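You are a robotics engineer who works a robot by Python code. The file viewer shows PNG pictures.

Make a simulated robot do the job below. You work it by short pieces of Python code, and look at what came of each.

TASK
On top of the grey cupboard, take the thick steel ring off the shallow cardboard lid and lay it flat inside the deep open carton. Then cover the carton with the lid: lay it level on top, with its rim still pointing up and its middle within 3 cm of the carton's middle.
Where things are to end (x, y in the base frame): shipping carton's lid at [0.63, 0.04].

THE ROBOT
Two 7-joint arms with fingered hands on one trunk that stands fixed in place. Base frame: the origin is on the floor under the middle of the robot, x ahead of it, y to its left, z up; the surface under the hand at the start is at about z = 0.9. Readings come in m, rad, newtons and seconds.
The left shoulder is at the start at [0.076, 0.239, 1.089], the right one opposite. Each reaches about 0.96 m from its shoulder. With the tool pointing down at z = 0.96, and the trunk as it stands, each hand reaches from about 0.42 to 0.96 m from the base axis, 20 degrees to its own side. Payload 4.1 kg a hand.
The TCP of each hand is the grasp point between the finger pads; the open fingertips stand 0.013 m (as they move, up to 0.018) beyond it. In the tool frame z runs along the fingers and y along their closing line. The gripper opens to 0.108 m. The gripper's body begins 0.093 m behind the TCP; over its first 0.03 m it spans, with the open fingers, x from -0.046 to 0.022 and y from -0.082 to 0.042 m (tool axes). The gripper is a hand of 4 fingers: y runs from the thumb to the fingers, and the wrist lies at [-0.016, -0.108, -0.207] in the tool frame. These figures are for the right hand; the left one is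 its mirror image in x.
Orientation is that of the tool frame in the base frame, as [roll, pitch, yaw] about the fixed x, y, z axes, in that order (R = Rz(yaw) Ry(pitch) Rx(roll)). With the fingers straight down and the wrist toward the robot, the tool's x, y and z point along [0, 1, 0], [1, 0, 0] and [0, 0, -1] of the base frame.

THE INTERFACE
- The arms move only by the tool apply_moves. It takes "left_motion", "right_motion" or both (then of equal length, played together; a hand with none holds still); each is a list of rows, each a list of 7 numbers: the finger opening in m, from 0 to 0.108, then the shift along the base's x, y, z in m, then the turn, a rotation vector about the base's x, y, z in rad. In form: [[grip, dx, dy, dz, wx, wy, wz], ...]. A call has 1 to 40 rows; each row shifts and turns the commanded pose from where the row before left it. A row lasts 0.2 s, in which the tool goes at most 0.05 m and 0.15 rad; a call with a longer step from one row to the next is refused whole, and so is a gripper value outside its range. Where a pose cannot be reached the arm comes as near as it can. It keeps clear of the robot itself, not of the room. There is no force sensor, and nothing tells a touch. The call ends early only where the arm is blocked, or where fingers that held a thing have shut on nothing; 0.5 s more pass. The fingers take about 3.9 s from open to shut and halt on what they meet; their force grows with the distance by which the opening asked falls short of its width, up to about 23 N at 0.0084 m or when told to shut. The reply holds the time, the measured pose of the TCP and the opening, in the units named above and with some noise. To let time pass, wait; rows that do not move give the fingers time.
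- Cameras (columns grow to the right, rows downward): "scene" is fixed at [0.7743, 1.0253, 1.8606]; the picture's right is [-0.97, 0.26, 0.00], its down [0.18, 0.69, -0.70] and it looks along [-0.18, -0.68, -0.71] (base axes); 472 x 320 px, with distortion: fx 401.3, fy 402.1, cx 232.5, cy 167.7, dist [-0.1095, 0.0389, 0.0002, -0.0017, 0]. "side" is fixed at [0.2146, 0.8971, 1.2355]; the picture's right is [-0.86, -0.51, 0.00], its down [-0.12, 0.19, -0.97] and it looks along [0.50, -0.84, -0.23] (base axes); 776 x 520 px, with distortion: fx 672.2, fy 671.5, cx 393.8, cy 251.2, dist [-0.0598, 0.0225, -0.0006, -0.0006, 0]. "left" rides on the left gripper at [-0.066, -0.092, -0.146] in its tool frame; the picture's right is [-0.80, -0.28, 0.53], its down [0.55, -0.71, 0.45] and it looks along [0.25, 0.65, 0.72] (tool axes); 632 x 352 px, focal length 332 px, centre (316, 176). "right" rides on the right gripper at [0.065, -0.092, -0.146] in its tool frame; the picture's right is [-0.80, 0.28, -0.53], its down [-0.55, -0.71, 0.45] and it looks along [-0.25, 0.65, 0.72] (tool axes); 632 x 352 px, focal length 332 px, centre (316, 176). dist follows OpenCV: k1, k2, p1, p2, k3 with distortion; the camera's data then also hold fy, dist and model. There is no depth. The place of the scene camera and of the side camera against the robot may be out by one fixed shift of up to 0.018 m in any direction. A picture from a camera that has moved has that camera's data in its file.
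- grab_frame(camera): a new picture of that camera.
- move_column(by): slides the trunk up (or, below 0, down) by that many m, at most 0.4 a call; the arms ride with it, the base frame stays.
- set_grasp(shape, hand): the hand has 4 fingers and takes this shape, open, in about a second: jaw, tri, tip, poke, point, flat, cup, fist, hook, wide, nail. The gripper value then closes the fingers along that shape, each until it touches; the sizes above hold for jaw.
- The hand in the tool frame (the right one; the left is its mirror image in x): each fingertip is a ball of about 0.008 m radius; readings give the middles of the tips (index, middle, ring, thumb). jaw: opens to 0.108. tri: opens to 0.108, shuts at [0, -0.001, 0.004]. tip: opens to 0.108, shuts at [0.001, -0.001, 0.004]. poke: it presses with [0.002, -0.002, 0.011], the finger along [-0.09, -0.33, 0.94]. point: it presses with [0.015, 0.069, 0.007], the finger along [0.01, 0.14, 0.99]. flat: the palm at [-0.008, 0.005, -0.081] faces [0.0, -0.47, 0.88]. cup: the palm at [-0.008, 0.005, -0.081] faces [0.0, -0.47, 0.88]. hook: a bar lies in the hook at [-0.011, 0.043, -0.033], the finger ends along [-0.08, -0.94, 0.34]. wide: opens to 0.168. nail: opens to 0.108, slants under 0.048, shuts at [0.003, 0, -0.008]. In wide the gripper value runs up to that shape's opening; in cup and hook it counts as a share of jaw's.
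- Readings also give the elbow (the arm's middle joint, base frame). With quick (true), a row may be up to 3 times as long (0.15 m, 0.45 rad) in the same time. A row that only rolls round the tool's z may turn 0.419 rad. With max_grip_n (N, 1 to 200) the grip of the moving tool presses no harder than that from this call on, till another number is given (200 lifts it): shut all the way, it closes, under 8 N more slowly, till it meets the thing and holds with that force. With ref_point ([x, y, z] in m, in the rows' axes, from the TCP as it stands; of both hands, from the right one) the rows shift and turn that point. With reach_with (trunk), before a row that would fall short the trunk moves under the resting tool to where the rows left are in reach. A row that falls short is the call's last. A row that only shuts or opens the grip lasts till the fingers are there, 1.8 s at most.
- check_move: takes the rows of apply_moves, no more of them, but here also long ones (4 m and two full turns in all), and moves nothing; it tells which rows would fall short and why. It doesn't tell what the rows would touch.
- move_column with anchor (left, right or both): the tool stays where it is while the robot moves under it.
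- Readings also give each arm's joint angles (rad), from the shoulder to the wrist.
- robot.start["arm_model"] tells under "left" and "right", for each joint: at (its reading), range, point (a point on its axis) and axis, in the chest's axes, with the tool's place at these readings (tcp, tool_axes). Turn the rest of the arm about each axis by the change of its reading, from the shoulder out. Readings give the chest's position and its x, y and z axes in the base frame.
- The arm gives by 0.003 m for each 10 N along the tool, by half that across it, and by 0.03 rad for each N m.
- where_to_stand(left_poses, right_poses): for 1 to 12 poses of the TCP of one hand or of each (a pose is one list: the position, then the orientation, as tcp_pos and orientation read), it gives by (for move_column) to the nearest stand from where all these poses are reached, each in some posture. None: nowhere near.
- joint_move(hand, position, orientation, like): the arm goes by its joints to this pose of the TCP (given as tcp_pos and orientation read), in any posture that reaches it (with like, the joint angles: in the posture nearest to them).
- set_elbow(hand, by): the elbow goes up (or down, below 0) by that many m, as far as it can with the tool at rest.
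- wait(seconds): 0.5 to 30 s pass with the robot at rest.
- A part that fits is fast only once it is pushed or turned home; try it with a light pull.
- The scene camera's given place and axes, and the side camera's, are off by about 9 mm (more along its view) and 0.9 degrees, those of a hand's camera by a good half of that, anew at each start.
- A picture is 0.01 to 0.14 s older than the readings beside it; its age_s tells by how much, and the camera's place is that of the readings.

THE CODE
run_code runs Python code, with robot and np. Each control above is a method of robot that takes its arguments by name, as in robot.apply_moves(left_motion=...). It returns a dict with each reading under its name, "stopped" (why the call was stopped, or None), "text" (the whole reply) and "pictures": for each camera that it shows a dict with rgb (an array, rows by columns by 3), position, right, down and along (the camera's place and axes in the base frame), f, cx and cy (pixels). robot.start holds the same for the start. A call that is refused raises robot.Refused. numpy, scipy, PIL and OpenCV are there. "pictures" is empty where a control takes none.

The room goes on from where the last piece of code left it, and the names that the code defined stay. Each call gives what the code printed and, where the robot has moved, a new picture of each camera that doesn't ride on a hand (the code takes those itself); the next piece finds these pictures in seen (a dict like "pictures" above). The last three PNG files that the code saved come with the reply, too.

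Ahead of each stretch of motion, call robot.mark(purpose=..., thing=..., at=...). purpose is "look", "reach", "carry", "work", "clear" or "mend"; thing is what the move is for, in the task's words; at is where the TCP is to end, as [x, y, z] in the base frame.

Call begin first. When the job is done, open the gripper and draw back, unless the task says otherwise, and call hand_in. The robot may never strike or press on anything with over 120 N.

Request:
begin()

```text
The code runs in /workdir/runs/start0.
clock: 0.0
left_tcp_pos: [0.4671, 0.4187, 1.217]
left_orientation: [-3.14, 0.002, 1.571]
left_opening: 0.1077
left_shape: jaw
left_fingertips: [[-0.0089, 0.0607, 0.0032], [0.0098, 0.0621, 0.0038], [0.0286, 0.0619, 0.0002], [0.0076, -0.0612, 0.0027]]
left_joint angles: [0.276, 2.093, 0.239, 1.686, -1.143, 1.354, -2.838]
left_elbow: [0.0836, 0.5681, 1.2904]
right_tcp_pos: [0.6697, -0.0835, 1.2121]
right_orientation: [-3.141, 0.002, 1.572]
right_opening: 0.108
right_shape: jaw
right_fingertips: [[0.0088, 0.0606, 0.0042], [-0.0103, 0.0621, 0.005], [-0.028, 0.0619, 0.0002], [-0.0065, -0.0613, 0.0019]]
right_joint angles: [1.881, 0.848, -1.026, 1.279, -1.777, 1.662, -2.327]
right_elbow: [0.4113, -0.3616, 1.2808]
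trunk travel left (down, up): [-0.595, 0.345]
chest position: [0.0037, 0.0015, 1.0886]
chest axes: [[1.0, 0.0, -0.0034], [0.0, 1.0, -0.0013], [0.0034, 0.0013, 1.0]]
at 0 s; pictures: scene, side
```

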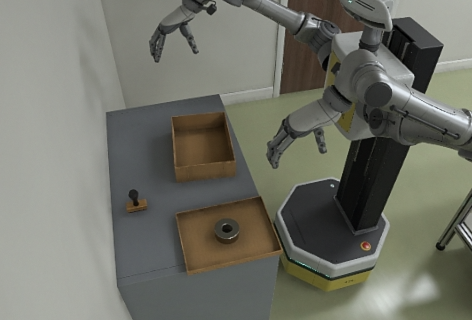

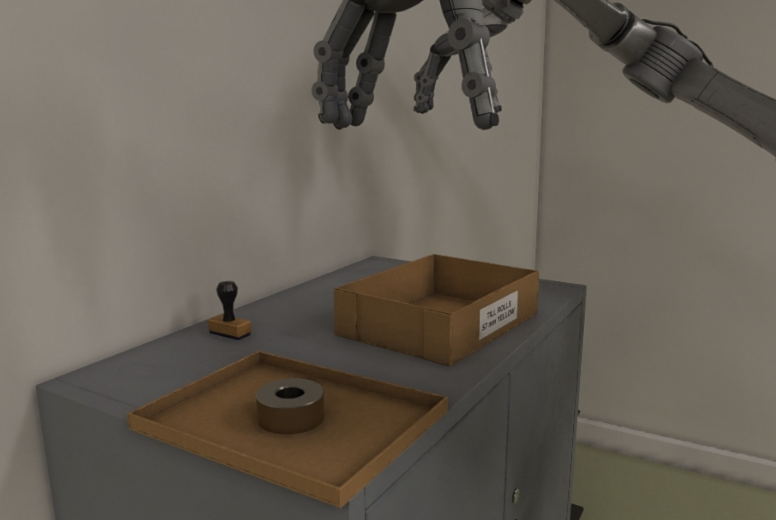

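```python
from PIL import Image
import cv2, os
print(robot.start.keys())
P={}
for c in ['scene','side','left','right']:
    r=robot.grab_frame(camera=c)
    p=r['pictures'][c]; P[c]=p
    print(c,{k:(v if k!='rgb' else v.shape) for k,v in p.items()})
def save(rgb,name,box=None,s=1):
    im=Image.fromarray(np.asarray(rgb).astype(np.uint8))
    if box: im=im.crop(box)
    im=im.resize((int(im.width*s),int(im.height*s)),Image.BICUBIC); im.save(name)
save(P['scene']['rgb'],'scene.png',(90,80,310,300),5)
save(P['left']['rgb'],'left.png',None,2)
save(P['right']['rgb'],'right.png',None,2)
print(robot.start['arm_model'])
```

```text
dict_keys(['stopped', 'text', 'clock', 'left_tcp_pos', 'left_orientation', 'left_opening', 'left_shape', 'left_fingertips', 'left_joint angles', 'left_elbow', 'right_tcp_pos', 'right_orientation', 'right_opening', 'right_shape', 'right_fingertips', 'right_joint angles', 'right_elbow', 'trunk travel left (down, up)', 'chest position', 'chest axes', 'pictures', 'arm_model'])
scene {'position': array([0.7743, 1.0253, 1.8606]), 'right': array([-0.9659,  0.2589,  0.    ]), 'down': array([ 0.1842,  0.6872, -0.7028]), 'along': array([-0.1819, -0.6788, -0.7114]), 'f': 401.3, 'cx': 232.5, 'cy': 167.7, 'fy': 402.1, 'dist': array([-0.1095,  0.0389,  0.0002, -0.0017,  0.    ]), 'model': 'radial', 'age_s': 0.1, 'rgb': (320, 472, 3)}
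side {'position': array([0.2146, 0.8971, 1.2355]), 'right': array([-0.8581, -0.5135,  0.    ]), 'down': array([-0.1159,  0.1937, -0.9742]), 'along': array([ 0.5003, -0.8359, -0.2257]), 'f': 672.2, 'cx': 393.8, 'cy': 251.2, 'fy': 671.5, 'dist': array([-0.0598,  0.0225, -0.0006, -0.0006,  0.    ]), 'model': 'radial', 'age_s': 0.067, 'rgb': (520, 776, 3)}
left {'position': array([0.375 , 0.3545, 1.3621]), 'right': array([-0.2849, -0.7984, -0.5304]), 'down': array([-0.706 ,  0.5491, -0.4474]), 'along': array([ 0.6485,  0.247 , -0.72  ]), 'f': 332.5, 'cx': 316.0, 'cy': 176.0, 'age_s': 0.044, 'rgb': (352, 632, 3)}
right {'position': array([ 0.5771, -0.0169,  1.3574]), 'right': array([ 0.2848, -0.797 ,  0.5327]), 'down': array([-0.706 , -0.5503, -0.4457]), 'along': array([ 0.6484, -0.2492, -0.7194]), 'f': 332.5, 'cx': 316.0, 'cy': 176.0, 'age_s': 0.028, 'rgb': (352, 632, 3)}
{'left': {'at': [0.27646, 2.093, 0.23859, 1.68529, -1.14249, 1.35385, -2.8386], 'range': [[-1.15192, 2.96706], [-0.40143, 2.56563], [-2.56563, 2.56563], [0.03491, 2.51327], [-2.86234, 2.86234], [-2.00713, 2.00713], [-3.00197, 3.00197]], 'point': [[0.0662, 0.1642, 0.0007], [0.0722, 0.2376, 0.0017], [0.0651, 0.3373, 0.0581], [0.0759, 0.564, 0.2042], [0.1692, 0.5597, 0.2628], [0.3494, 0.4319, 0.3393], [0.3828, 0.4319, 0.2955]], 'axis': [[0.001, -0.955, -0.2968], [0.9611, -0.081, 0.264], [0.0619, -0.8686, -0.4917], [0.4887, 0.4559, -0.7438], [-0.8716, 0.2922, -0.3936], [0.2375, 0.9541, 0.1825], [-0.6064, -0.0012, 0.7952]], 'slides': [False, False, False, False, False, False, False], 'tcp': [0.4588, 0.416, 0.1329], 'tool_axes': [[0.0002, 1.0, 0.0017], [1.0, -0.0003, 0.0058], [0.0058, 0.0017, -1.0]]}, 'right': {'at': [1.88077, 0.8484, -1.02695, 1.27863, -1.77692, 1.66138, -2.32635], 'range': [[-1.15192, 2.96706],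 [-0.40143, 2.56563], [-2.56563, 2.56563], [0.03491, 2.51327], [-2.86234, 2.86234], [-2.00713, 2.00713], [-3.00197, 3.00197]], 'point': [[0.0662, -0.1671, 0.0003], [0.0869, -0.2323, 0.0274], [0.1801, -0.2807, 0.0739], [0.4059, -0.3659, 0.1947], [0.4795, -0.3101, 0.2549], [0.5514, -0.1028, 0.3356], [0.5847, -0.1028, 0.2918]], 'axis': [[-0.001, -0.9557, 0.2943], [0.3082, -0.2802, -0.9091], [0.8113, -0.4216, 0.405], [-0.5208, -0.2064, 0.8284], [0.4881, 0.7242, 0.4872], [-0.579, 0.6863, -0.4401], [0.6063, 0.0015, -0.7952]], 'slides': [False, False, False, False, False, False, False], 'tcp': [0.6607, -0.0863, 0.1292], 'tool_axes': [[-0.0002, 1.0, 0.0017], [1.0, 0.0002, 0.0056], [0.0056, 0.0017, -1.0]]}}
at 0 s; pictures: scene.png, left.png, right.png
```

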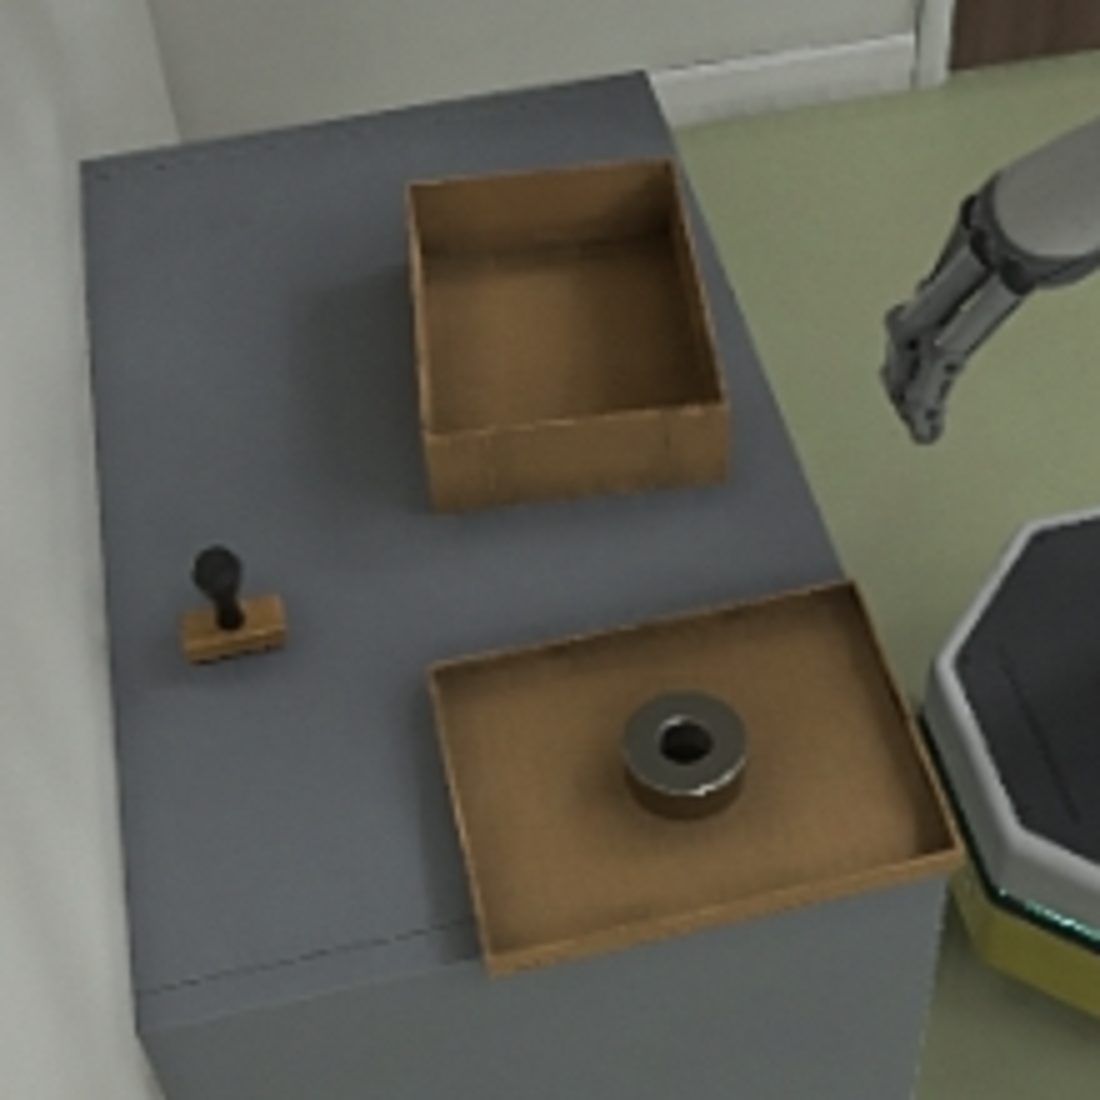

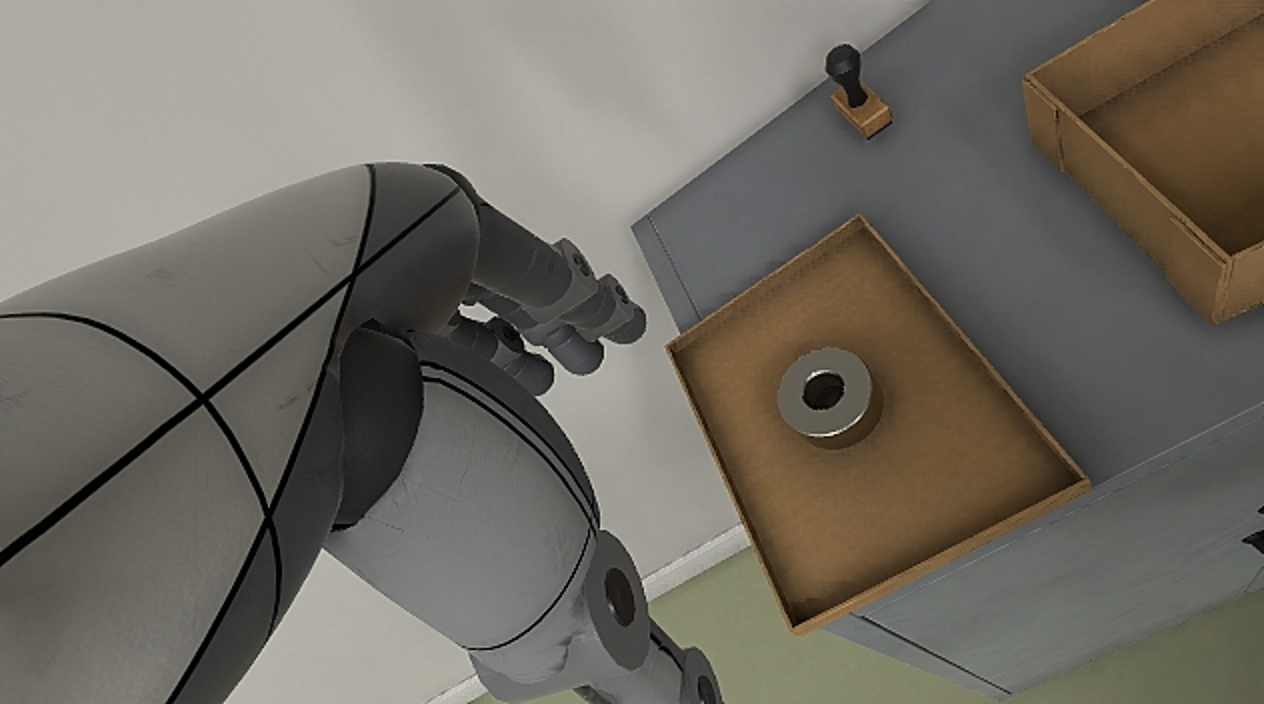

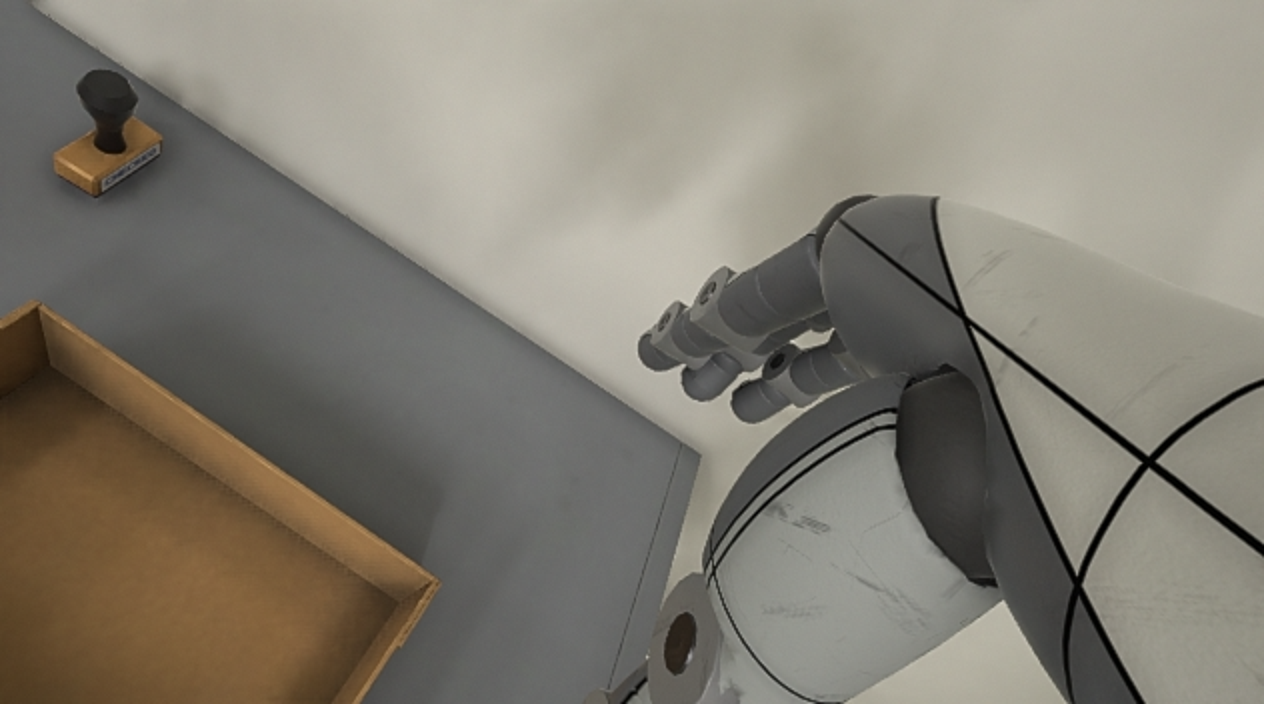

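```python
save(P['side']['rgb'],'a.png',(120,330,460,520),4)
save(P['side']['rgb'],'b.png',(320,240,600,380),5)
save(P['left']['rgb'],'c.png',(312,0,632,352),4)
```

```text
at 0 s; pictures: a.png, b.png, c.png
```

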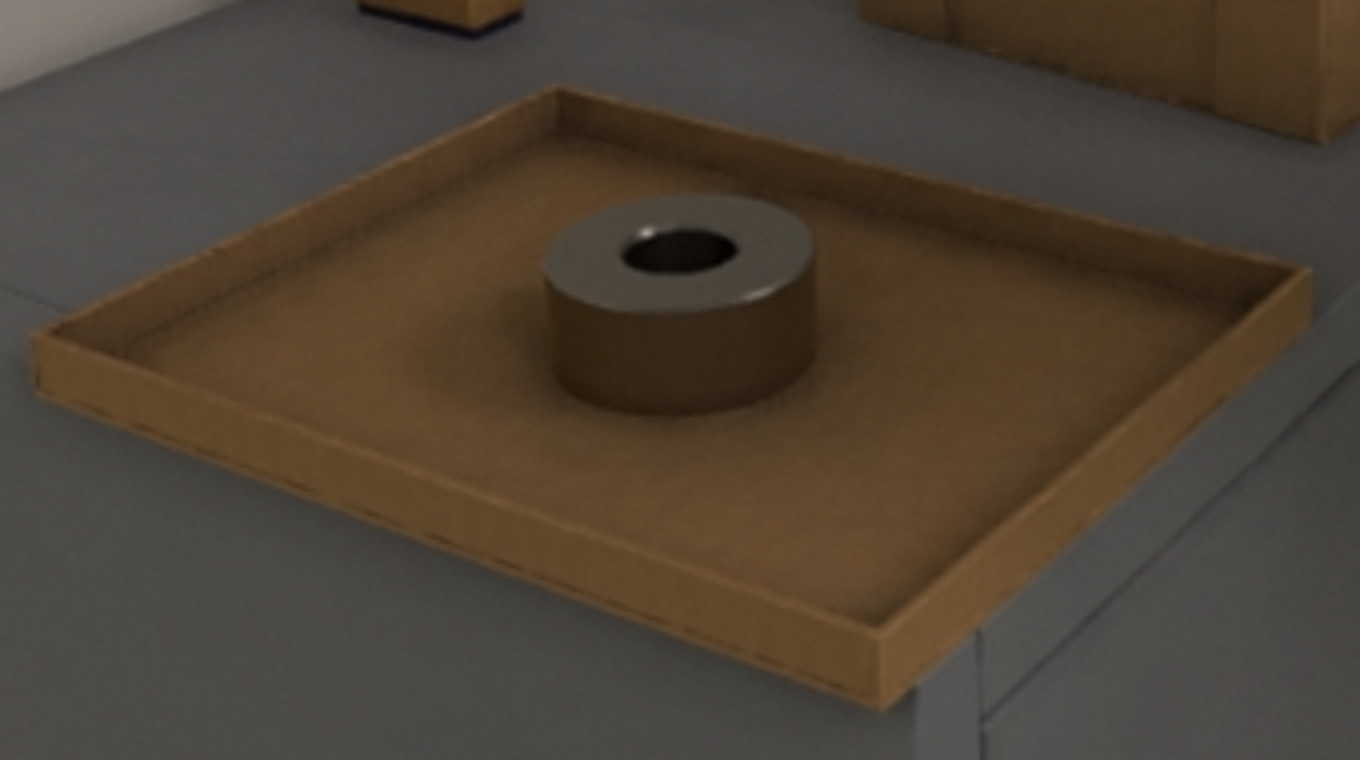

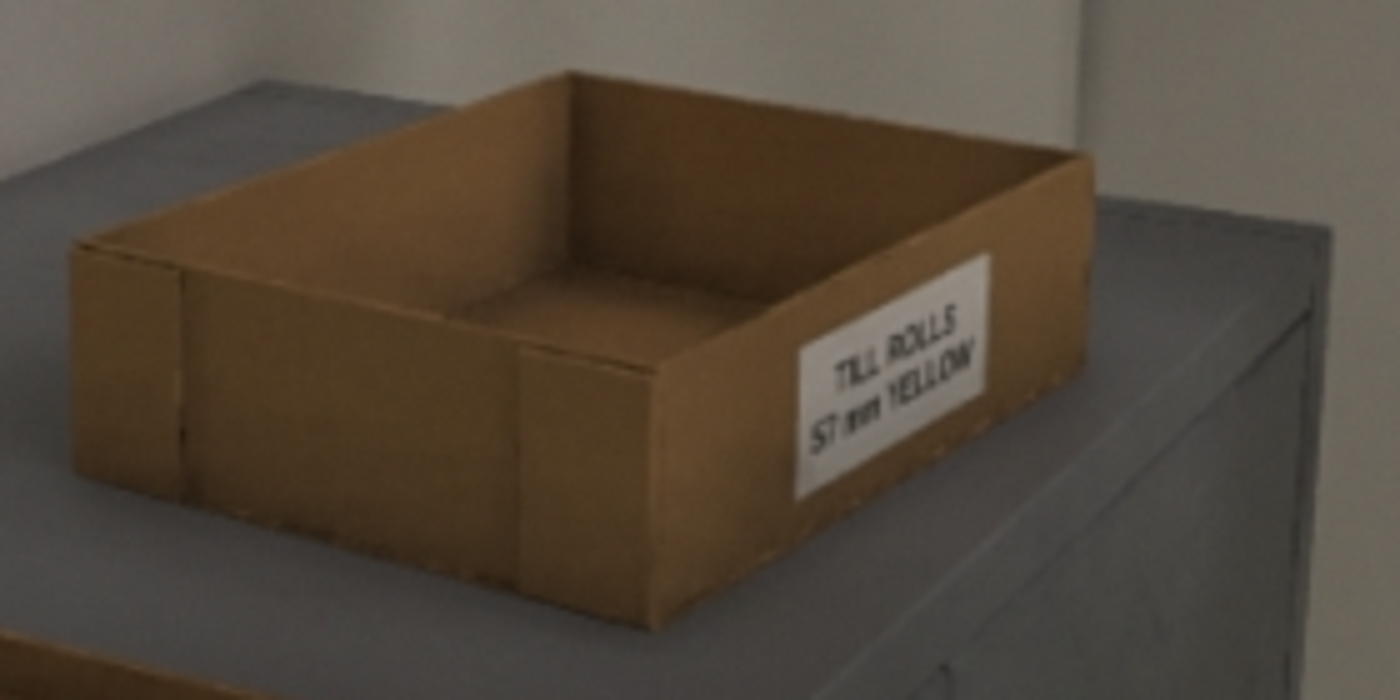

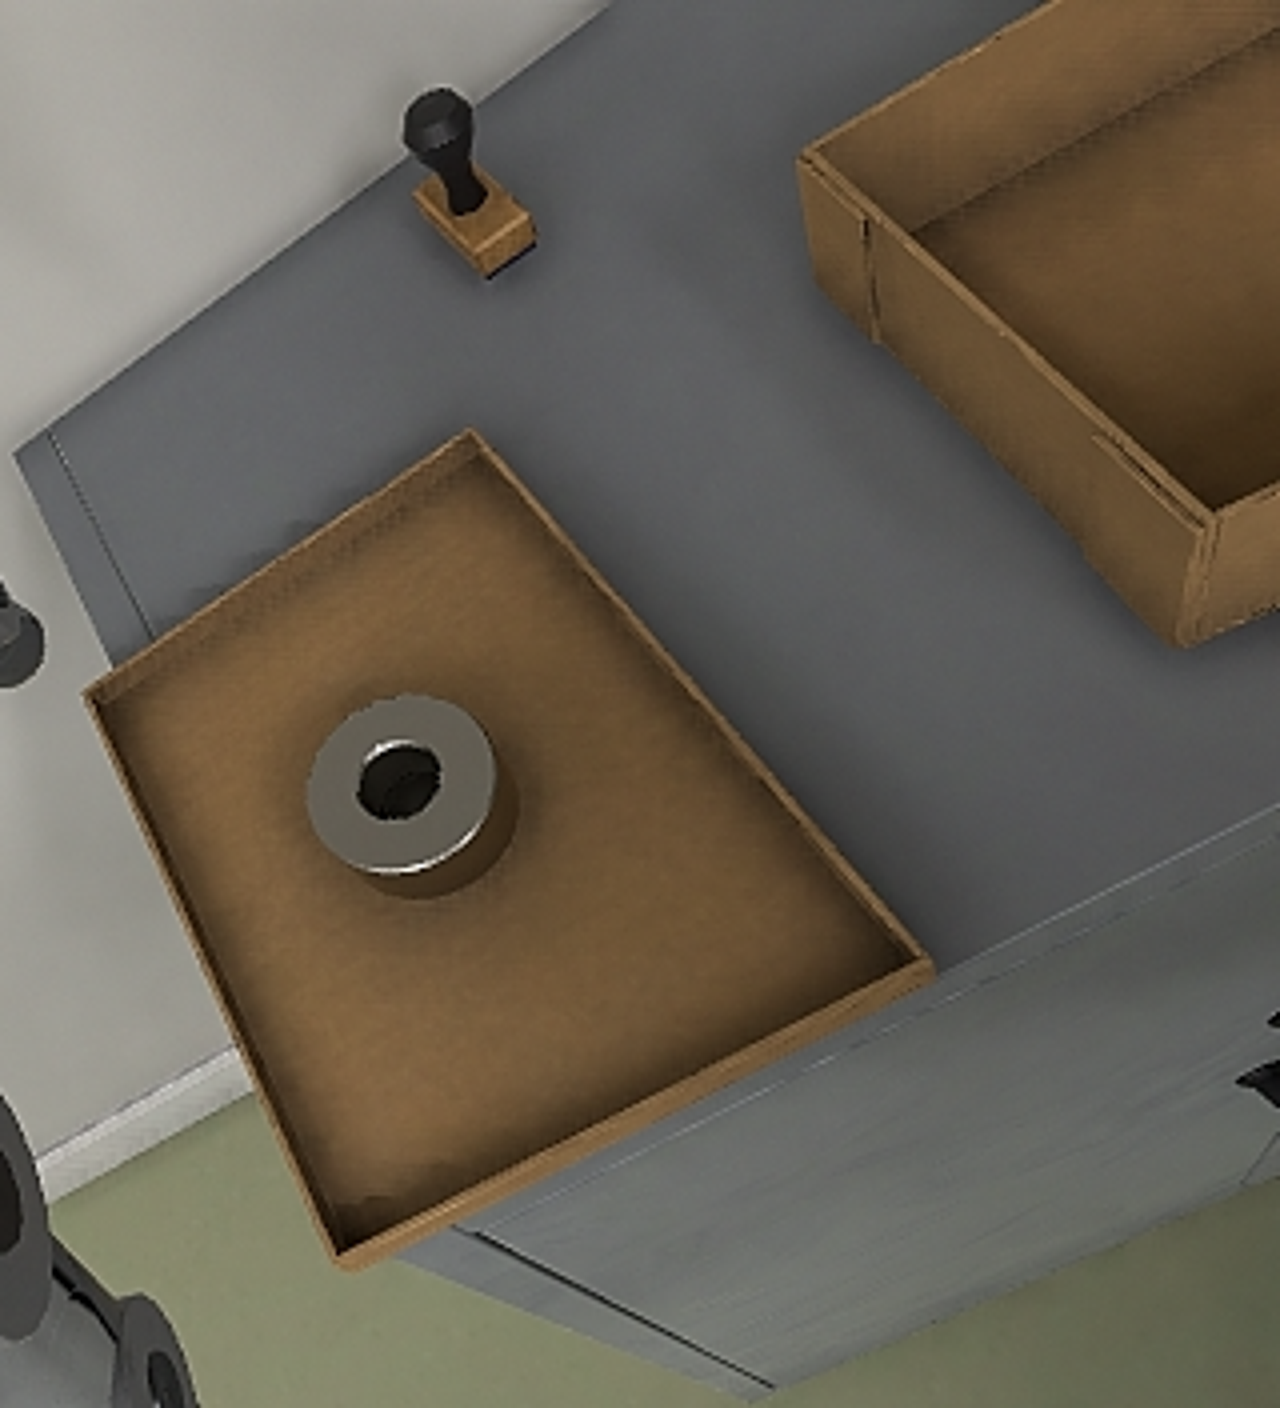

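```python
from scipy.spatial.transform import Rotation as Rot
from scipy.optimize import least_squares
def camR(p): 
    M=np.array([p['right'],p['down'],p['along']]); u,s,v=np.linalg.svd(M); return u@v
def proj(p,X,d=np.zeros(6)):
    R=camR(p); X=np.atleast_2d(X)
    Y=(X-p['position'])@R.T - d[:3]
    Y=Y@Rot.from_rotvec(d[3:]).as_matrix().T
    x=Y[:,0]/Y[:,2]; y=Y[:,1]/Y[:,2]
    if 'dist' in p:
        k1,k2,p1,p2,k3=p['dist']; r2=x*x+y*y; g=1+k1*r2+k2*r2**2+k3*r2**3
        x,y=x*g+2*p1*x*y+p2*(r2+2*x*x), y*g+p1*(r2+2*y*y)+2*p2*x*y
    return np.stack([p['f']*x+p['cx'],p.get('fy',p['f'])*y+p['cy']],1)
sc=lambda u,v:('scene',(90+u/5,80+v/5))
sa=lambda u,v:('side',(120+u/4,330+v/4))
sb=lambda u,v:('side',(320+u/5,240+v/5))
le=lambda u,v:('left',(312+u/4,v/4))
ri=lambda u,v:('right',(u/2,v/2))
OBS={'LA':[sc(429,667),sa(557,86),le(472,428)],
'LB':[sc(853,580),sa(1311,269),le(930,960)],
'LC':[sc(964,853),sa(881,635),le(337,1260)],
'LD':[sc(489,959),sa(31,335),le(82,693)],
'LCb':[sa(881,712),le(347,1275),sc(962,868)],
'LDb':[sa(36,398),sc(491,977)],
'LBb':[sa(1309,322),le(934,980)],
'CA':[sc(424,437),sb(72,243),le(800,153),ri(38,301)],
'CB':[sc(728,403),sb(657,368),le(1213,520)],
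'CC':[sc(676,160),sb(1094,155)],
'CD':[sc(407,184),sb(569,70),ri(440,582)],
'CAb':[sc(433,512),sb(74,471),le(820,287)],
'CBb':[sc(726,480),sb(655,632),le(1185,648)],
'ring':[sc(685,741),sa(680,251),le(400,781)],
'T1':[sc(137,1031),('side',(37,385.5)),le(14,455),ri(33,6)],
'T2':[sc(80,162),sb(265,80),ri(701,455)],
'T3':[sc(645,70),sb(1333,228)],
'stamp':[sc(217,570),('side',(227.5,290)),le(438,122),ri(107,96)],
}
cams=['scene','side','left','right']; names=list(OBS)
def res(v,adj=True):
    D={c:v[6*i:6*i+6] for i,c in enumerate(cams)}; sh=v[24:27]; X=v[27:].reshape(-1,3); r=[]
    for n,x in zip(names,X):
        for c,uv in OBS[n]:
            r+=list((proj(P[c],x-(sh if c in('scene','side') else 0),D[c])[0]-uv)/0.6)
    for c in cams:
        k=1 if c in('scene','side') else .55
        if not adj:k=1e-3
        r+=list(D[c][:3]/(np.array([.005,.005,.008])*k))+list(D[c][3:]/(0.01*k))
    r+=list(sh/(.008 if adj else 1e-5))
    return np.array(r)
v0=np.r_[np.zeros(27),np.tile([.6,.2,.9],len(names))]
for adj in (False,True):
    s=least_squares(res,v0,args=(adj,)); print('cost',s.cost)
    X=dict(zip(names,s.x[27:].reshape(-1,3)))
    for n in names: print(n,X[n].round(4))
print(s.x[:24].reshape(4,6).round(4),s.x[24:27]); print(s.fun.round(1))
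```

```text
cost 8347.723495412343
LA [0.7708 0.2835 0.9144]
LB [0.5023 0.2814 0.9147]
LC [0.5064 0.485  0.9121]
LD [0.771  0.4902 0.9148]
LCb [0.505  0.4879 0.8959]
LDb [0.7572 0.5058 0.9103]
LBb [0.5043 0.2804 0.8956]
CA [0.7323 0.1532 0.9719]
CB [0.5513 0.1648 0.9686]
CC [ 0.5259 -0.0566  0.9815]
CD [ 0.7039 -0.0921  0.9746]
CAb [0.7452 0.1474 0.8993]
CBb [0.5518 0.1651 0.8983]
ring [0.6387 0.3847 0.9281]
T1 [1.0192 0.4282 0.838 ]
T2 [ 0.9431 -0.2736  0.9038]
T3 [ 0.5034 -0.2606  0.9123]
stamp [0.8692 0.2258 0.9663]
cost 849.463643083508
LA [0.7309 0.2805 0.9558]
LB [0.4912 0.2874 0.9598]
LC [0.4974 0.4644 0.9439]
LD [0.7389 0.4596 0.9412]
LCb [0.496  0.4663 0.9295]
LDb [0.7417 0.4561 0.923 ]
LBb [0.4908 0.2867 0.9459]
CA [0.7004 0.1695 1.0145]
CB [0.533  0.1889 1.0152]
CC [ 0.4993 -0.0176  1.0355]
CD [ 0.6759 -0.0614  1.0298]
CAb [0.7028 0.1651 0.9526]
CBb [0.5325 0.1863 0.953 ]
ring [0.6145 0.3734 0.9633]
T1 [0.9324 0.4253 0.9079]
T2 [ 0.8656 -0.1918  0.9864]
T3 [ 0.4704 -0.1878  0.9889]
stamp [0.8175 0.2386 1.0147]
[[-0.0055  0.0015  0.0258 -0.0074 -0.0369 -0.0279]
 [-0.0022 -0.0005  0.0153 -0.0537 -0.0405  0.0376]
 [-0.0103  0.0056  0.0176 -0.0185 -0.0321  0.0181]
 [ 0.0085  0.0075 -0.0127 -0.057   0.0745 -0.0055]] [ 0.02236159 -0.02864875 -0.02336907]
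[  0.9   0.6  -0.    0.1   0.   -0.7  -1.6  -1.8  -1.7  -0.3   0.9   1.7
  -3.4  -2.8  -0.6   0.2  -0.2   1.8   2.1   1.5  -0.6  -0.5   1.4  -1.1
  -1.1  -0.2   0.8   2.   -2.3  -1.9   0.1  -0.1  -0.    0.3  -1.1  -0.3
   0.8   0.7   3.3   2.2   3.7   0.3  -1.7   0.    1.5  -1.7  -0.7   0.5
   1.7   0.2  -0.8  -0.6   0.5  -0.7  -0.3   0.2  -4.1  -2.9   1.4   1.2
  -1.   -0.4   1.7   0.6   1.3   1.4  -1.5  -2.2  -0.6  -1.3  -1.   -0.1
   0.4   0.8   0.    0.    0.8   0.5  -1.   -0.7  -9.6   2.5   1.3   6.5
  14.1 -11.3  -7.4  -7.1   4.3   1.4  -3.2  -0.8   1.4   1.2   0.9  -1.3
  -0.5   0.4   9.5   2.5   0.6  -9.3 -10.5   5.    4.6   7.6  -1.1   0.3
   3.2  -0.7  -3.7  -2.8  -0.4  -0.1   1.9  -5.4  -4.1   3.8  -3.8   2.
   4.   -3.4  -5.8   3.3   3.1   2.7  -2.9 -10.4  13.5  -1.    2.8  -3.6
  -2.9]
at 0 s; pictures: none, as the robot has not moved
```

```python
OBS['T1']=OBS['T1'][:3]
s=least_squares(res,v0,args=(True,)); print('cost',s.cost)
X=dict(zip(names,s.x[27:].reshape(-1,3)))
for n in names: print(n,X[n].round(4))
print(s.x[:24].reshape(4,6).round(4),s.x[24:27]); print(s.fun.round(1))
```

```text
cost 14.765631916702972
LA [0.7537 0.2824 0.9176]
LB [0.4928 0.2835 0.9166]
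LC [0.4947 0.4809 0.9156]
LD [0.755  0.4807 0.9172]
LCb [0.4933 0.4837 0.8999]
LDb [0.7554 0.4811 0.8997]
LBb [0.492  0.284  0.9016]
CA [0.7298 0.1507 0.9698]
CB [0.5425 0.1693 0.9691]
CC [ 0.5124 -0.0736  0.971 ]
CD [ 0.7008 -0.0972  0.9711]
CAb [0.729  0.1519 0.9031]
CBb [0.5421 0.1697 0.9001]
ring [0.6243 0.382  0.9312]
T1 [0.9392 0.4653 0.8997]
T2 [ 0.9336 -0.2788  0.903 ]
T3 [ 0.4881 -0.2785  0.9006]
stamp [0.8618 0.2207 0.9674]
[[-0.0022  0.004   0.0014  0.0108  0.0026 -0.0017]
 [ 0.0055 -0.0007  0.0063 -0.0018 -0.0139 -0.0076]
 [-0.0011  0.0014 -0.0002  0.0064  0.0023 -0.0001]
 [ 0.0012 -0.0007  0.0002 -0.0014 -0.0038 -0.0021]] [-0.00150953 -0.00826831 -0.00769363]
[-0.4 -0.3 -0.2 -0.2  0.3  0.5  0.5 -0.3 -0.9 -0.1  0.6  0.3 -0.8 -0.9
  0.1  0.2 -0.3  0.2 -0.1  0.5  0.3 -0.  -0.2 -0.1 -0.1 -0.2  0.3 -0.
  0.4  0.6  0.1 -0.1 -0.   0.3  0.3  0.1 -0.2 -0.2 -0.6  0.8 -0.4 -0.1
  0.4 -0.4 -0.3  0.3 -0.6  0.4  0.4 -0.1 -0.1  0.   0.2 -0.4 -0.2  0.1
 -0.2 -0.4  0.1  0.1 -0.1 -0.1  0.7  0.5  0.9  0.6 -0.9 -1.1  0.3  0.1
 -0.2  0.   0.1 -0.  -0.1 -0.1  0.4  0.2 -0.5 -0.3  0.4 -0.2 -0.2  0.2
 -0.1 -0.5  0.3 -0.4 -0.1  0.2  0.1 -0.1 -0.1  0.2  0.1 -0.1  0.  -0.2
 -0.2 -1.   0.5  1.7  0.5 -0.3 -0.4  0.8  0.2  1.1  0.3 -0.2  1.1 -0.1
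  0.8 -0.2 -1.4 -0.8 -0.4  0.5 -0.   1.2  0.4 -0.   0.4 -0.3  0.  -0.3
 -0.7 -0.4 -0.2 -1.  -1. ]
at 0 s; pictures: none, as the robot has not moved
```

```python
D={c:s.x[6*i:6*i+6].copy() for i,c in enumerate(cams)}; SH=s.x[24:27].copy(); X0=dict(X)
def pj(c,p,Xw): return proj(p,np.atleast_2d(Xw)-(SH if c in('scene','side') else 0),D[c])
from PIL import ImageDraw
def overlay(c,p,polys,name,box=None,s=3,pts=()):
    im=Image.fromarray(p['rgb'].astype(np.uint8)); box=box or (0,0,im.width,im.height)
    im=im.crop(box); im=im.resize((int(im.width*s),int(im.height*s)),Image.BICUBIC); d=ImageDraw.Draw(im)
    for q in polys:
        uv=(pj(c,p,q)-box[:2])*s; d.line([tuple(a) for a in uv],fill=(0,255,0),width=1)
    for q in pts:
        u,v=(pj(c,p,q)[0]-box[:2])*s; d.ellipse([u-3,v-3,u+3,v+3],outline=(255,0,0))
    im.save(name)
def circ(c,r,z): t=np.linspace(0,2*np.pi,60); return np.c_[c[0]+r*np.cos(t),c[1]+r*np.sin(t),np.full(60,z)]
rc=X['ring']; pl=[circ(rc,.0355,.9312),circ(rc,.0355,.9035),circ(rc,.015,.9312)]
overlay('side',P['side'],pl,'a.png',(230,360,350,450),8)
overlay('left',P['left'],pl,'b.png',(360,150,470,250),8)

from scipy.interpolate import CubicSpline, PchipInterpolator
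def Rpsi(psi,tilt=0):
    a=np.radians(psi); y=np.array([np.cos(a),np.sin(a),0]); z=np.array([0,0,-1.]); x=np.cross(y,z)
    return Rot.from_matrix(np.c_[x,y,z])*Rot.from_rotvec([np.radians(tilt),0,0])
def plan(p0,R0,pts,R1,grip,vmax=.04,wmax=.12,rot_span=(0,1),n=None,g0=None):
    """smooth path through pts, eased at both ends"""
    W=np.array([p0]+list(pts),float); u=np.r_[0,np.cumsum(np.linalg.norm(np.diff(W,axis=0),axis=1)+1e-9)]
    f=PchipInterpolator(u,W); uu=np.linspace(0,u[-1],600); Q=f(uu); L=np.r_[0,np.cumsum(np.linalg.norm(np.diff(Q,axis=0),axis=1)+1e-12)]
    rv=(R1*R0.inv()).as_rotvec()
    for N in ([n] if n else range(2,41)):
        t=(np.arange(N)+.5)/N; v=np.minimum(1,np.minimum(t,1-t)/.3); v=np.sin(v*np.pi/2); sN=np.r_[0,np.cumsum(v)]/v.sum()
        pos=np.stack([np.interp(sN*L[-1],L,Q[:,k]) for k in range(3)],1)
        a=np.clip((sN-rot_span[0])/(rot_span[1]-rot_span[0]),0,1)
        if rot_span!=(0,1): a=.5*a+.5*(3*a*a-2*a**3)
        dp=np.diff(pos,axis=0); dw=np.diff(a)[:,None]*rv
        if np.linalg.norm(dp,axis=1).max()<=vmax and np.linalg.norm(dw,axis=1).max()<=wmax: break
    g=np.full(N,grip) if g0 is None else g0+(grip-g0)*a[1:]
    return np.c_[g,dp,dw].tolist(),pos
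st=robot.start
p0=np.array(st['left_tcp_pos']); R0=Rot.from_euler('xyz',st['left_orientation'])
def longrows(seq):
    rows=[];p=p0;R=R0
    for q,psi in seq:
        R1=Rpsi(psi); rows.append([.1]+list(np.array(q)-p)+list((R1*R.inv()).as_rotvec())); p=np.array(q);R=R1
    return rows
for a,b in ((0,-7),(-45,-90)):
    seq=[((.624,.378,1.0),a),((.624,.378,.92),a),((.624,.378,1.02),a),((.623,.038,1.02),b),((.623,.038,.92),b),((.623,.038,1.02),b),((.624,.48,1.0),-90),((.624,.48,.915),-90),((.624,.48,1.03),-90),((.527,.048,1.03),-7),((.527,.048,.985),-7)]
    print(robot.check_move(left_motion=longrows(seq))['text'])
```

```text
left hand would fall short: row 4, 5, 6, 7, 8, 9, 10, 11 (row 4: joint 1, 2 at its end (1 is at the shoulder); short by 0.164 m and 0.052 rad; another posture of the arm reaches the last pose; with reach_with the robot looks for a place from which the rows are in reach)
left fingertips at the last pose, as now bent (base frame): [[0.585, 0.031, 0.981], [0.588, 0.05, 0.981], [0.59, 0.068, 0.985], [0.466, 0.062, 0.983]]
left hand would fall short: row 1, 2, 3, 4, 5, 6, 7, 8, 9, 10, 11 (row 1: joint 7 at its end (1 is at the shoulder); short by 0.209 m and 0.611 rad; another posture of the arm reaches the last pose; with reach_with the robot looks for a place from which the rows are in reach)
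left fingertips at the last pose, as now bent (base frame): [[0.585, 0.031, 0.981], [0.588, 0.05, 0.981], [0.59, 0.068, 0.985], [0.466, 0.062, 0.983]]
at 0 s; pictures: scene, side, a.png, b.png
```

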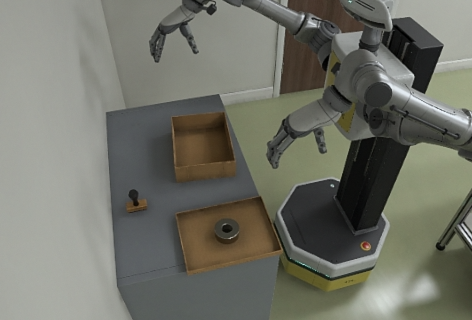

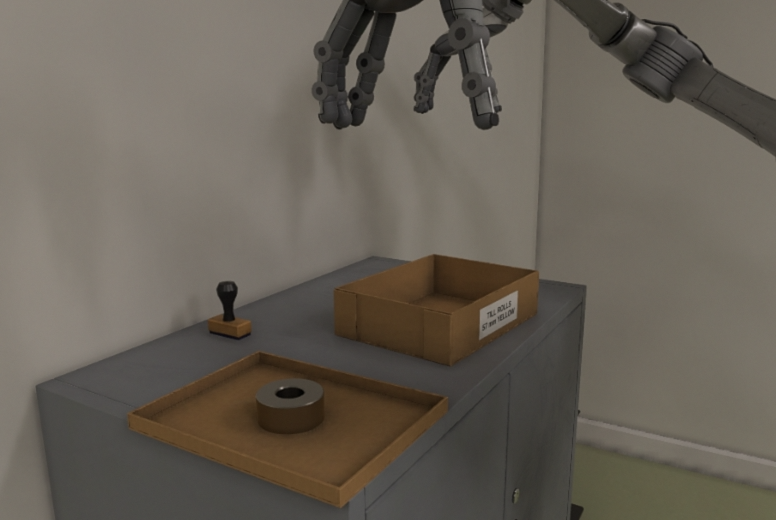

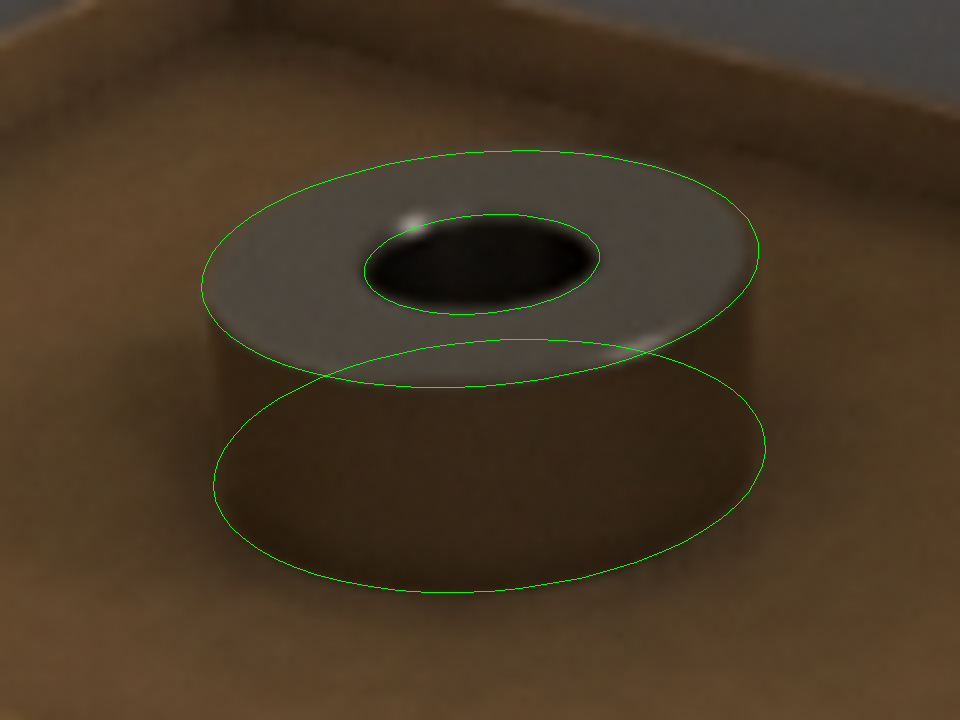

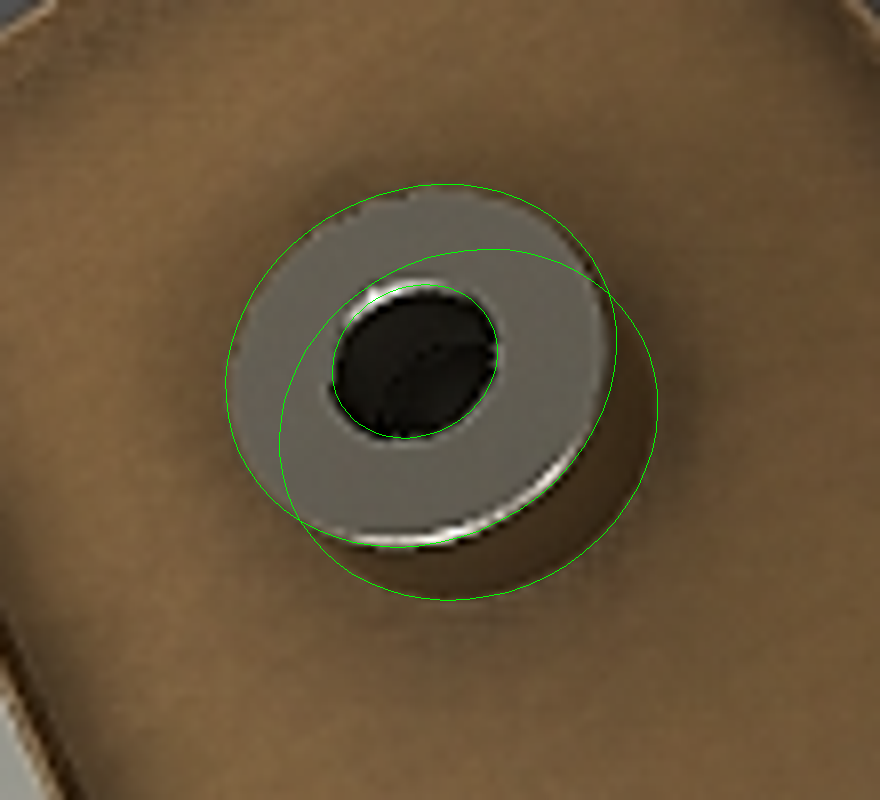

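```python
AM=st['arm_model']; CP=np.array(st['chest position']); CA_=np.array(st['chest axes']).T
def rod(a,t):
    K=np.array([[0,-a[2],a[1]],[a[2],0,-a[0]],[-a[1],a[0],0]]); return np.eye(3)+np.sin(t)*K+(1-np.cos(t))*K@K
AMn={h:{k:np.array(v,float) for k,v in AM[h].items()} for h in AM}
for h in AMn: AMn[h]['axis']/=np.linalg.norm(AMn[h]['axis'],axis=1)[:,None]
def fk(h,q,dz=0):
    m=AMn[h]; R=CA_.copy(); t=CP+[0,0,dz]; pts=[];ax=[]
    for i in range(7):
        p=m['point'][i];a=m['axis'][i]; pts.append(R@p+t); ax.append(R@a)
        Ri=rod(a,q[i]-m['at'][i]); t=t+R@(p-Ri@p); R=R@Ri
    tcp=R@m['tcp']+t; Rt=R@m['tool_axes'].T; pts=np.array(pts);ax=np.array(ax)
    J=np.r_[np.cross(ax,tcp-pts).T,ax.T]
    return tcp,Rt,J,pts
def ik(h,p,R,q,dz=0,it=80,center=0.0):
    lo,hi=AMn[h]['range'].T; q=np.array(q,float); Rm=R.as_matrix()
    for k in range(it):
        t,Rt,J,pts=fk(h,q,dz); e=np.r_[p-t,Rot.from_matrix(Rm@Rt.T).as_rotvec()]
        Ji=J.T@np.linalg.inv(J@J.T+1e-4*np.eye(6)); dq=Ji@e
        if center and k<it-8:
            g=(np.exp(-(q-lo)/.25)-np.exp(-(hi-q)/.25)); dq+=center*(np.eye(7)-Ji@J)@g
        elif np.linalg.norm(e)<1e-4: break
        dq*=min(1,.4/np.abs(dq).max()); q=np.clip(q+dq,lo,hi)
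    return q,np.linalg.norm(e),pts
q0=np.array(st['left_joint angles']); print(fk('left',q0)[0],fk('left',q0)[3].round(3))
rng=np.random.default_rng(0); lo,hi=AMn['left']['range'].T
def sols(h,p,R,dz=0,n=30):
    out=[]
    for i in range(n):
        q,e,pts=ik(h,np.array(p),R,rng.uniform(lo,hi),dz,center=.5)
        if e<2e-3 and all(np.abs(q-o[0]).max()>.5 for o in out): out.append((q,pts[3]))
    return out
for p,psi in [((.624,.378,.92),0),((.624,.378,.92),-45),((.623,.038,.92),-7),((.623,.038,.92),-90),((.624,.48,.915),-90),((.624,.283,.915),-90),((.624,.283,.915),90),((.527,.048,.985),-7),((.72,.025,.985),-7)]:
    print(p,psi)
    for q,el in sols('left',p,Rpsi(psi)): print('   ',q.round(2),el.round(2),'margin',np.minimum(q-lo,hi-q).min().round(2))
```

```text
[0.46288949 0.41757078 1.21916288] [[0.07  0.166 1.089]
 [0.076 0.239 1.09 ]
 [0.069 0.339 1.146]
 [0.08  0.566 1.292]
 [0.174 0.561 1.35 ]
 [0.354 0.434 1.426]
 [0.388 0.434 1.382]]
(0.624, 0.378, 0.92) 0
    [ 1.73 -0.22  1.98  2.12  2.26  1.54  1.53] [0.44 0.06 1.11] margin 0.18
    [ 1.97 -0.08  2.1   1.77 -1.15 -1.27 -1.39] [0.43 0.08 1.2 ] margin 0.32
    [-0.91  2.43  0.55  2.01  1.09 -0.46  1.37] [0.24 0.51 1.3 ] margin 0.14
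    [ 0.64  0.49  0.47  1.85 -2.71  2.    3.  ] [0.33 0.4  0.85] margin 0.0
    [ 1.11  1.5  -1.02  1.76 -1.81  1.02 -2.52] [0.24 0.58 1.15] margin 0.48
    [-0.96  2.44  0.63  1.63 -1.3   0.46 -2.6 ] [0.25 0.5  1.29] margin 0.12
    [ 0.91  1.47 -0.9   2.13  1.05 -1.12  1.01] [0.24 0.59 1.11] margin 0.38
    [ 1.36  1.56 -1.49  2.14  1.05 -0.91  1.13] [0.23 0.58 1.18] margin 0.37
    [ 1.5   1.54 -1.54  1.76 -1.73  0.85 -2.47] [0.25 0.57 1.2 ] margin 0.53
(0.624, 0.378, 0.92) -45
    [ 0.74  1.35 -0.52  1.89  1.63 -1.14 -0.14] [0.24 0.59 1.06] margin 0.62
    [-1.    2.49  0.39  1.58  0.11  0.54  1.69] [0.26 0.5  1.29] margin 0.08
    [ 1.41  1.55 -1.45  1.9   1.9  -0.75 -0.23] [0.24 0.58 1.19] margin 0.61
    [1.95 0.13 2.28 1.9  1.84 1.63 0.76] [0.45 0.15 1.22] margin 0.29
    [ 1.42  1.52 -1.63  1.54 -0.86  0.76  2.36] [0.25 0.57 1.19] margin 0.64
    [-1.07  2.42  0.86  1.68  2.49 -0.56 -0.64] [0.25 0.51 1.28] margin 0.08
(0.623, 0.038, 0.92) -7
    [ 1.52  0.84 -1.43  2.12  0.93 -1.36  1.59] [0.44 0.4  1.15] margin 0.4
    [ 1.82  0.83 -1.64  1.75 -1.9   1.07 -1.8 ] [0.43 0.37 1.24] margin 0.76
(0.623, 0.038, 0.92) -90
    [ 1.35  0.8  -1.17  1.37 -1.15  1.14  2.29] [0.43 0.41 1.09] margin 0.71
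    [ 2.17 -0.39  2.49  1.76  1.8   1.74  0.7 ] [ 0.36 -0.03  1.2 ] margin 0.02
    [ 1.47  0.88 -1.24  1.77  1.93 -0.99 -0.47] [0.43 0.42 1.14] margin 0.75
    [ 2.24  0.51 -2.49  1.46 -2.69 -0.75 -1.65] [0.4  0.22 1.35] margin 0.07
(0.624, 0.48, 0.915) -90
    [ 1.33  1.33 -1.61  0.92 -0.58  1.51  1.29] [0.31 0.55 1.15] margin 0.5
    [ 1.17  1.33 -1.    1.23  2.24 -1.55 -1.39] [0.3  0.56 1.13] margin 0.45
    [1.82 0.53 2.33 1.26 1.29 1.82 0.31] [0.45 0.32 1.21] margin 0.19
(0.624, 0.283, 0.915) -90
    [2.   0.08 2.37 1.7  1.48 1.77 0.33] [0.44 0.13 1.23] margin 0.2
    [ 1.17  1.19 -1.11  1.31 -0.95  1.32  1.84] [0.34 0.53 1.1 ] margin 0.68
    [ 1.2   1.23 -0.99  1.67  2.12 -1.27 -0.93] [0.33 0.54 1.12] margin 0.74
    [ 1.95  0.08  2.32  1.27 -1.53 -1.82 -2.4 ] [0.45 0.14 1.21] margin 0.19
(0.624, 0.283, 0.915) 90
    [ 1.92  0.92 -2.03  1.5  -1.51  1.6  -0.76] [0.4  0.39 1.27] margin 0.41
    [ 1.98  0.93 -2.07  1.92  1.67 -1.55  2.76] [0.4  0.39 1.29] margin 0.24
    [ 2.24 -0.34  2.43  1.85  0.82  0.83 -2.26] [ 0.35 -0.03  1.23] margin 0.06
    [ 1.08 -0.37  0.67  1.49 -1.4  -1.88  0.93] [0.38 0.06 0.91] margin 0.03
    [ 1.04 -0.38  0.67  1.91  1.63  1.9  -2.62] [0.37 0.06 0.9 ] margin 0.02
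(0.527, 0.048, 0.985) -7
    [ 1.87  0.98 -1.61  2.42  1.11 -1.3   1.83] [0.39 0.41 1.27] margin 0.09
    [ 1.99  0.95 -1.62  2.04 -1.8   1.18 -1.65] [0.39 0.39 1.3 ] margin 0.47
(0.72, 0.025, 0.985) -7
    [ 2.05  0.69 -1.98  1.34 -1.43  0.81 -2.18] [0.42 0.3  1.3 ] margin 0.59
    [ 1.71  0.76 -1.49  1.75  1.16 -1.2   1.35] [0.44 0.35 1.2 ] margin 0.77
at 0 s; pictures: none, as the robot has not moved
```

```python
pre=np.array([.624,.376,1.0])
for seed in ([1.0,1.5,-.8,1.76,-1.8,1.0,-2.5],[1.2,1.5,-1.1,1.76,-1.8,1.0,-2.5],[1.5,1.54,-1.54,1.76,-1.73,.85,-2.47],[1.8,1.54,-1.8,1.76,-1.73,.85,-2.47],[2.1,1.54,-2.1,1.76,-1.73,.85,-2.47]):
    q,e,pts=ik('left',pre,Rpsi(0),seed)
    T=[fk('left',q0+(q-q0)*t) for t in np.linspace(0,1,7)]
    print(q.round(2),round(e,4),pts[3].round(2)); print('   ',[tuple(t[0].round(2).tolist()) for t in T], [round(np.degrees(Rot.from_matrix(t[1]@Rpsi(0).as_matrix().T).magnitude())) for t in T])
```

```text
[ 1.12  1.48 -0.81  1.71 -1.74  1.22 -2.6 ] 0.0001 [0.25 0.58 1.15]
    [(0.46, 0.42, 1.22), (0.48, 0.45, 1.18), (0.51, 0.46, 1.14), (0.53, 0.46, 1.1), (0.56, 0.45, 1.06), (0.6, 0.41, 1.03), (0.62, 0.38, 1.0)] [0, 5, 8, 8, 7, 5, 0]
[ 1.29  1.53 -1.06  1.72 -1.68  1.13 -2.58] 0.0001 [0.24 0.58 1.18]
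    [(0.46, 0.42, 1.22), (0.48, 0.45, 1.18), (0.51, 0.46, 1.14), (0.54, 0.46, 1.1), (0.57, 0.44, 1.06), (0.6, 0.41, 1.03), (0.62, 0.38, 1.0)] [0, 5, 8, 9, 8, 5, 0]
[ 1.61  1.57 -1.49  1.72 -1.6   0.99 -2.57] 0.0 [0.24 0.57 1.22]
    [(0.46, 0.42, 1.22), (0.49, 0.45, 1.18), (0.51, 0.46, 1.14), (0.55, 0.46, 1.1), (0.58, 0.43, 1.06), (0.6, 0.4, 1.02), (0.62, 0.38, 1.0)] [0, 6, 10, 11, 10, 6, 0]
[ 1.83  1.56 -1.78  1.72 -1.55  0.9  -2.57] 0.0 [0.23 0.56 1.25]
    [(0.46, 0.42, 1.22), (0.49, 0.45, 1.18), (0.52, 0.46, 1.13), (0.55, 0.45, 1.09), (0.58, 0.42, 1.05), (0.61, 0.39, 1.02), (0.62, 0.38, 1.0)] [0, 7, 11, 12, 11, 6, 0]
[ 2.05  1.53 -2.08  1.72 -1.48  0.8  -2.58] 0.0001 [0.23 0.55 1.28]
    [(0.46, 0.42, 1.22), (0.49, 0.45, 1.18), (0.52, 0.46, 1.13), (0.56, 0.44, 1.08), (0.59, 0.41, 1.04), (0.61, 0.38, 1.01), (0.62, 0.38, 1.0)] [0, 8, 13, 14, 12, 7, 0]
at 0 s; pictures: none, as the robot has not moved
```

```python
robot.mark(purpose='reach',thing='thick steel ring',at=[.624,.376,.921])
r=robot.joint_move(hand='left',position=pre.tolist(),orientation=Rpsi(0).as_euler('xyz').tolist(),like=[1.61,1.57,-1.49,1.72,-1.6,.99,-2.57])
print(r['text'])
cp=pre.copy(); cR=Rpsi(0)
def grab(c): return robot.grab_frame(camera=c)['pictures'][c]
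L1=grab('left'); S1=grab('side')
def tips(r,h='left'):
    return np.array(r[h+'_tcp_pos'])+Rot.from_euler('xyz',r[h+'_orientation']).apply(np.array(r[h+'_fingertips']))
lid=np.array([X[k] for k in('LA','LB','LC','LD','LA')]); cart=np.array([X[k] for k in('CA','CB','CC','CD','CA')])
overlay('left',L1,[circ(rc,.035,.9312),circ(rc,.015,.9312),lid],'a.png',None,2,tips(r))
overlay('side',S1,[circ(rc,.035,.9312),lid],'b.png',(120,200,460,520),3,tips(r))
R1=r
p0=cp;R0=cR
seq=[((.624,.376,.92),0),((.624,.378,1.02),0),((.623,.038,1.02),-7),((.623,.038,.92),-7),((.623,.038,1.02),-7),((.624,.283,1.02),90),((.624,.283,.915),90),((.624,.283,1.03),90),((.527,.048,1.03),-7),((.527,.048,.985),-7)]
print(robot.check_move(left_motion=longrows(seq))['text'])
```

```text
clock: 3.6
left_tcp_pos: [0.6246, 0.3756, 0.9997]
left_orientation: [3.141, 0.002, 1.57]
left_opening: 0.1077
left_shape: jaw
left_fingertips: [[-0.0089, 0.0607, 0.0032], [0.0098, 0.0621, 0.0038], [0.0286, 0.0619, 0.0002], [0.0076, -0.0612, 0.0027]]
left_joint angles: [1.566, 1.576, -1.412, 1.738, -1.616, 1.016, -2.562]
left_elbow: [0.2348, 0.5726, 1.2178]
right_tcp_pos: [0.6696, -0.0834, 1.2123]
right_orientation: [-3.141, 0.002, 1.572]
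right_opening: 0.108
right_shape: jaw
right_fingertips: [[0.0088, 0.0606, 0.0042], [-0.0103, 0.0621, 0.005], [-0.028, 0.0619, 0.0002], [-0.0065, -0.0613, 0.0019]]
right_joint angles: [1.883, 0.848, -1.026, 1.279, -1.777, 1.663, -2.325]
right_elbow: [0.4113, -0.3616, 1.2808]
trunk travel left (down, up): [-0.595, 0.345]
chest position: [0.0038, 0.0025, 1.0864]
chest axes: [[1.0, 0.0, -0.0042], [0.0, 1.0, -0.0012], [0.0042, 0.0012, 1.0]]
every row is in reach
left fingertips at the last pose, as now bent (base frame): [[0.586, 0.032, 0.981], [0.59, 0.05, 0.981], [0.592, 0.068, 0.985], [0.467, 0.062, 0.983]]
at 4 s; pictures: scene, side, a.png, b.png
```

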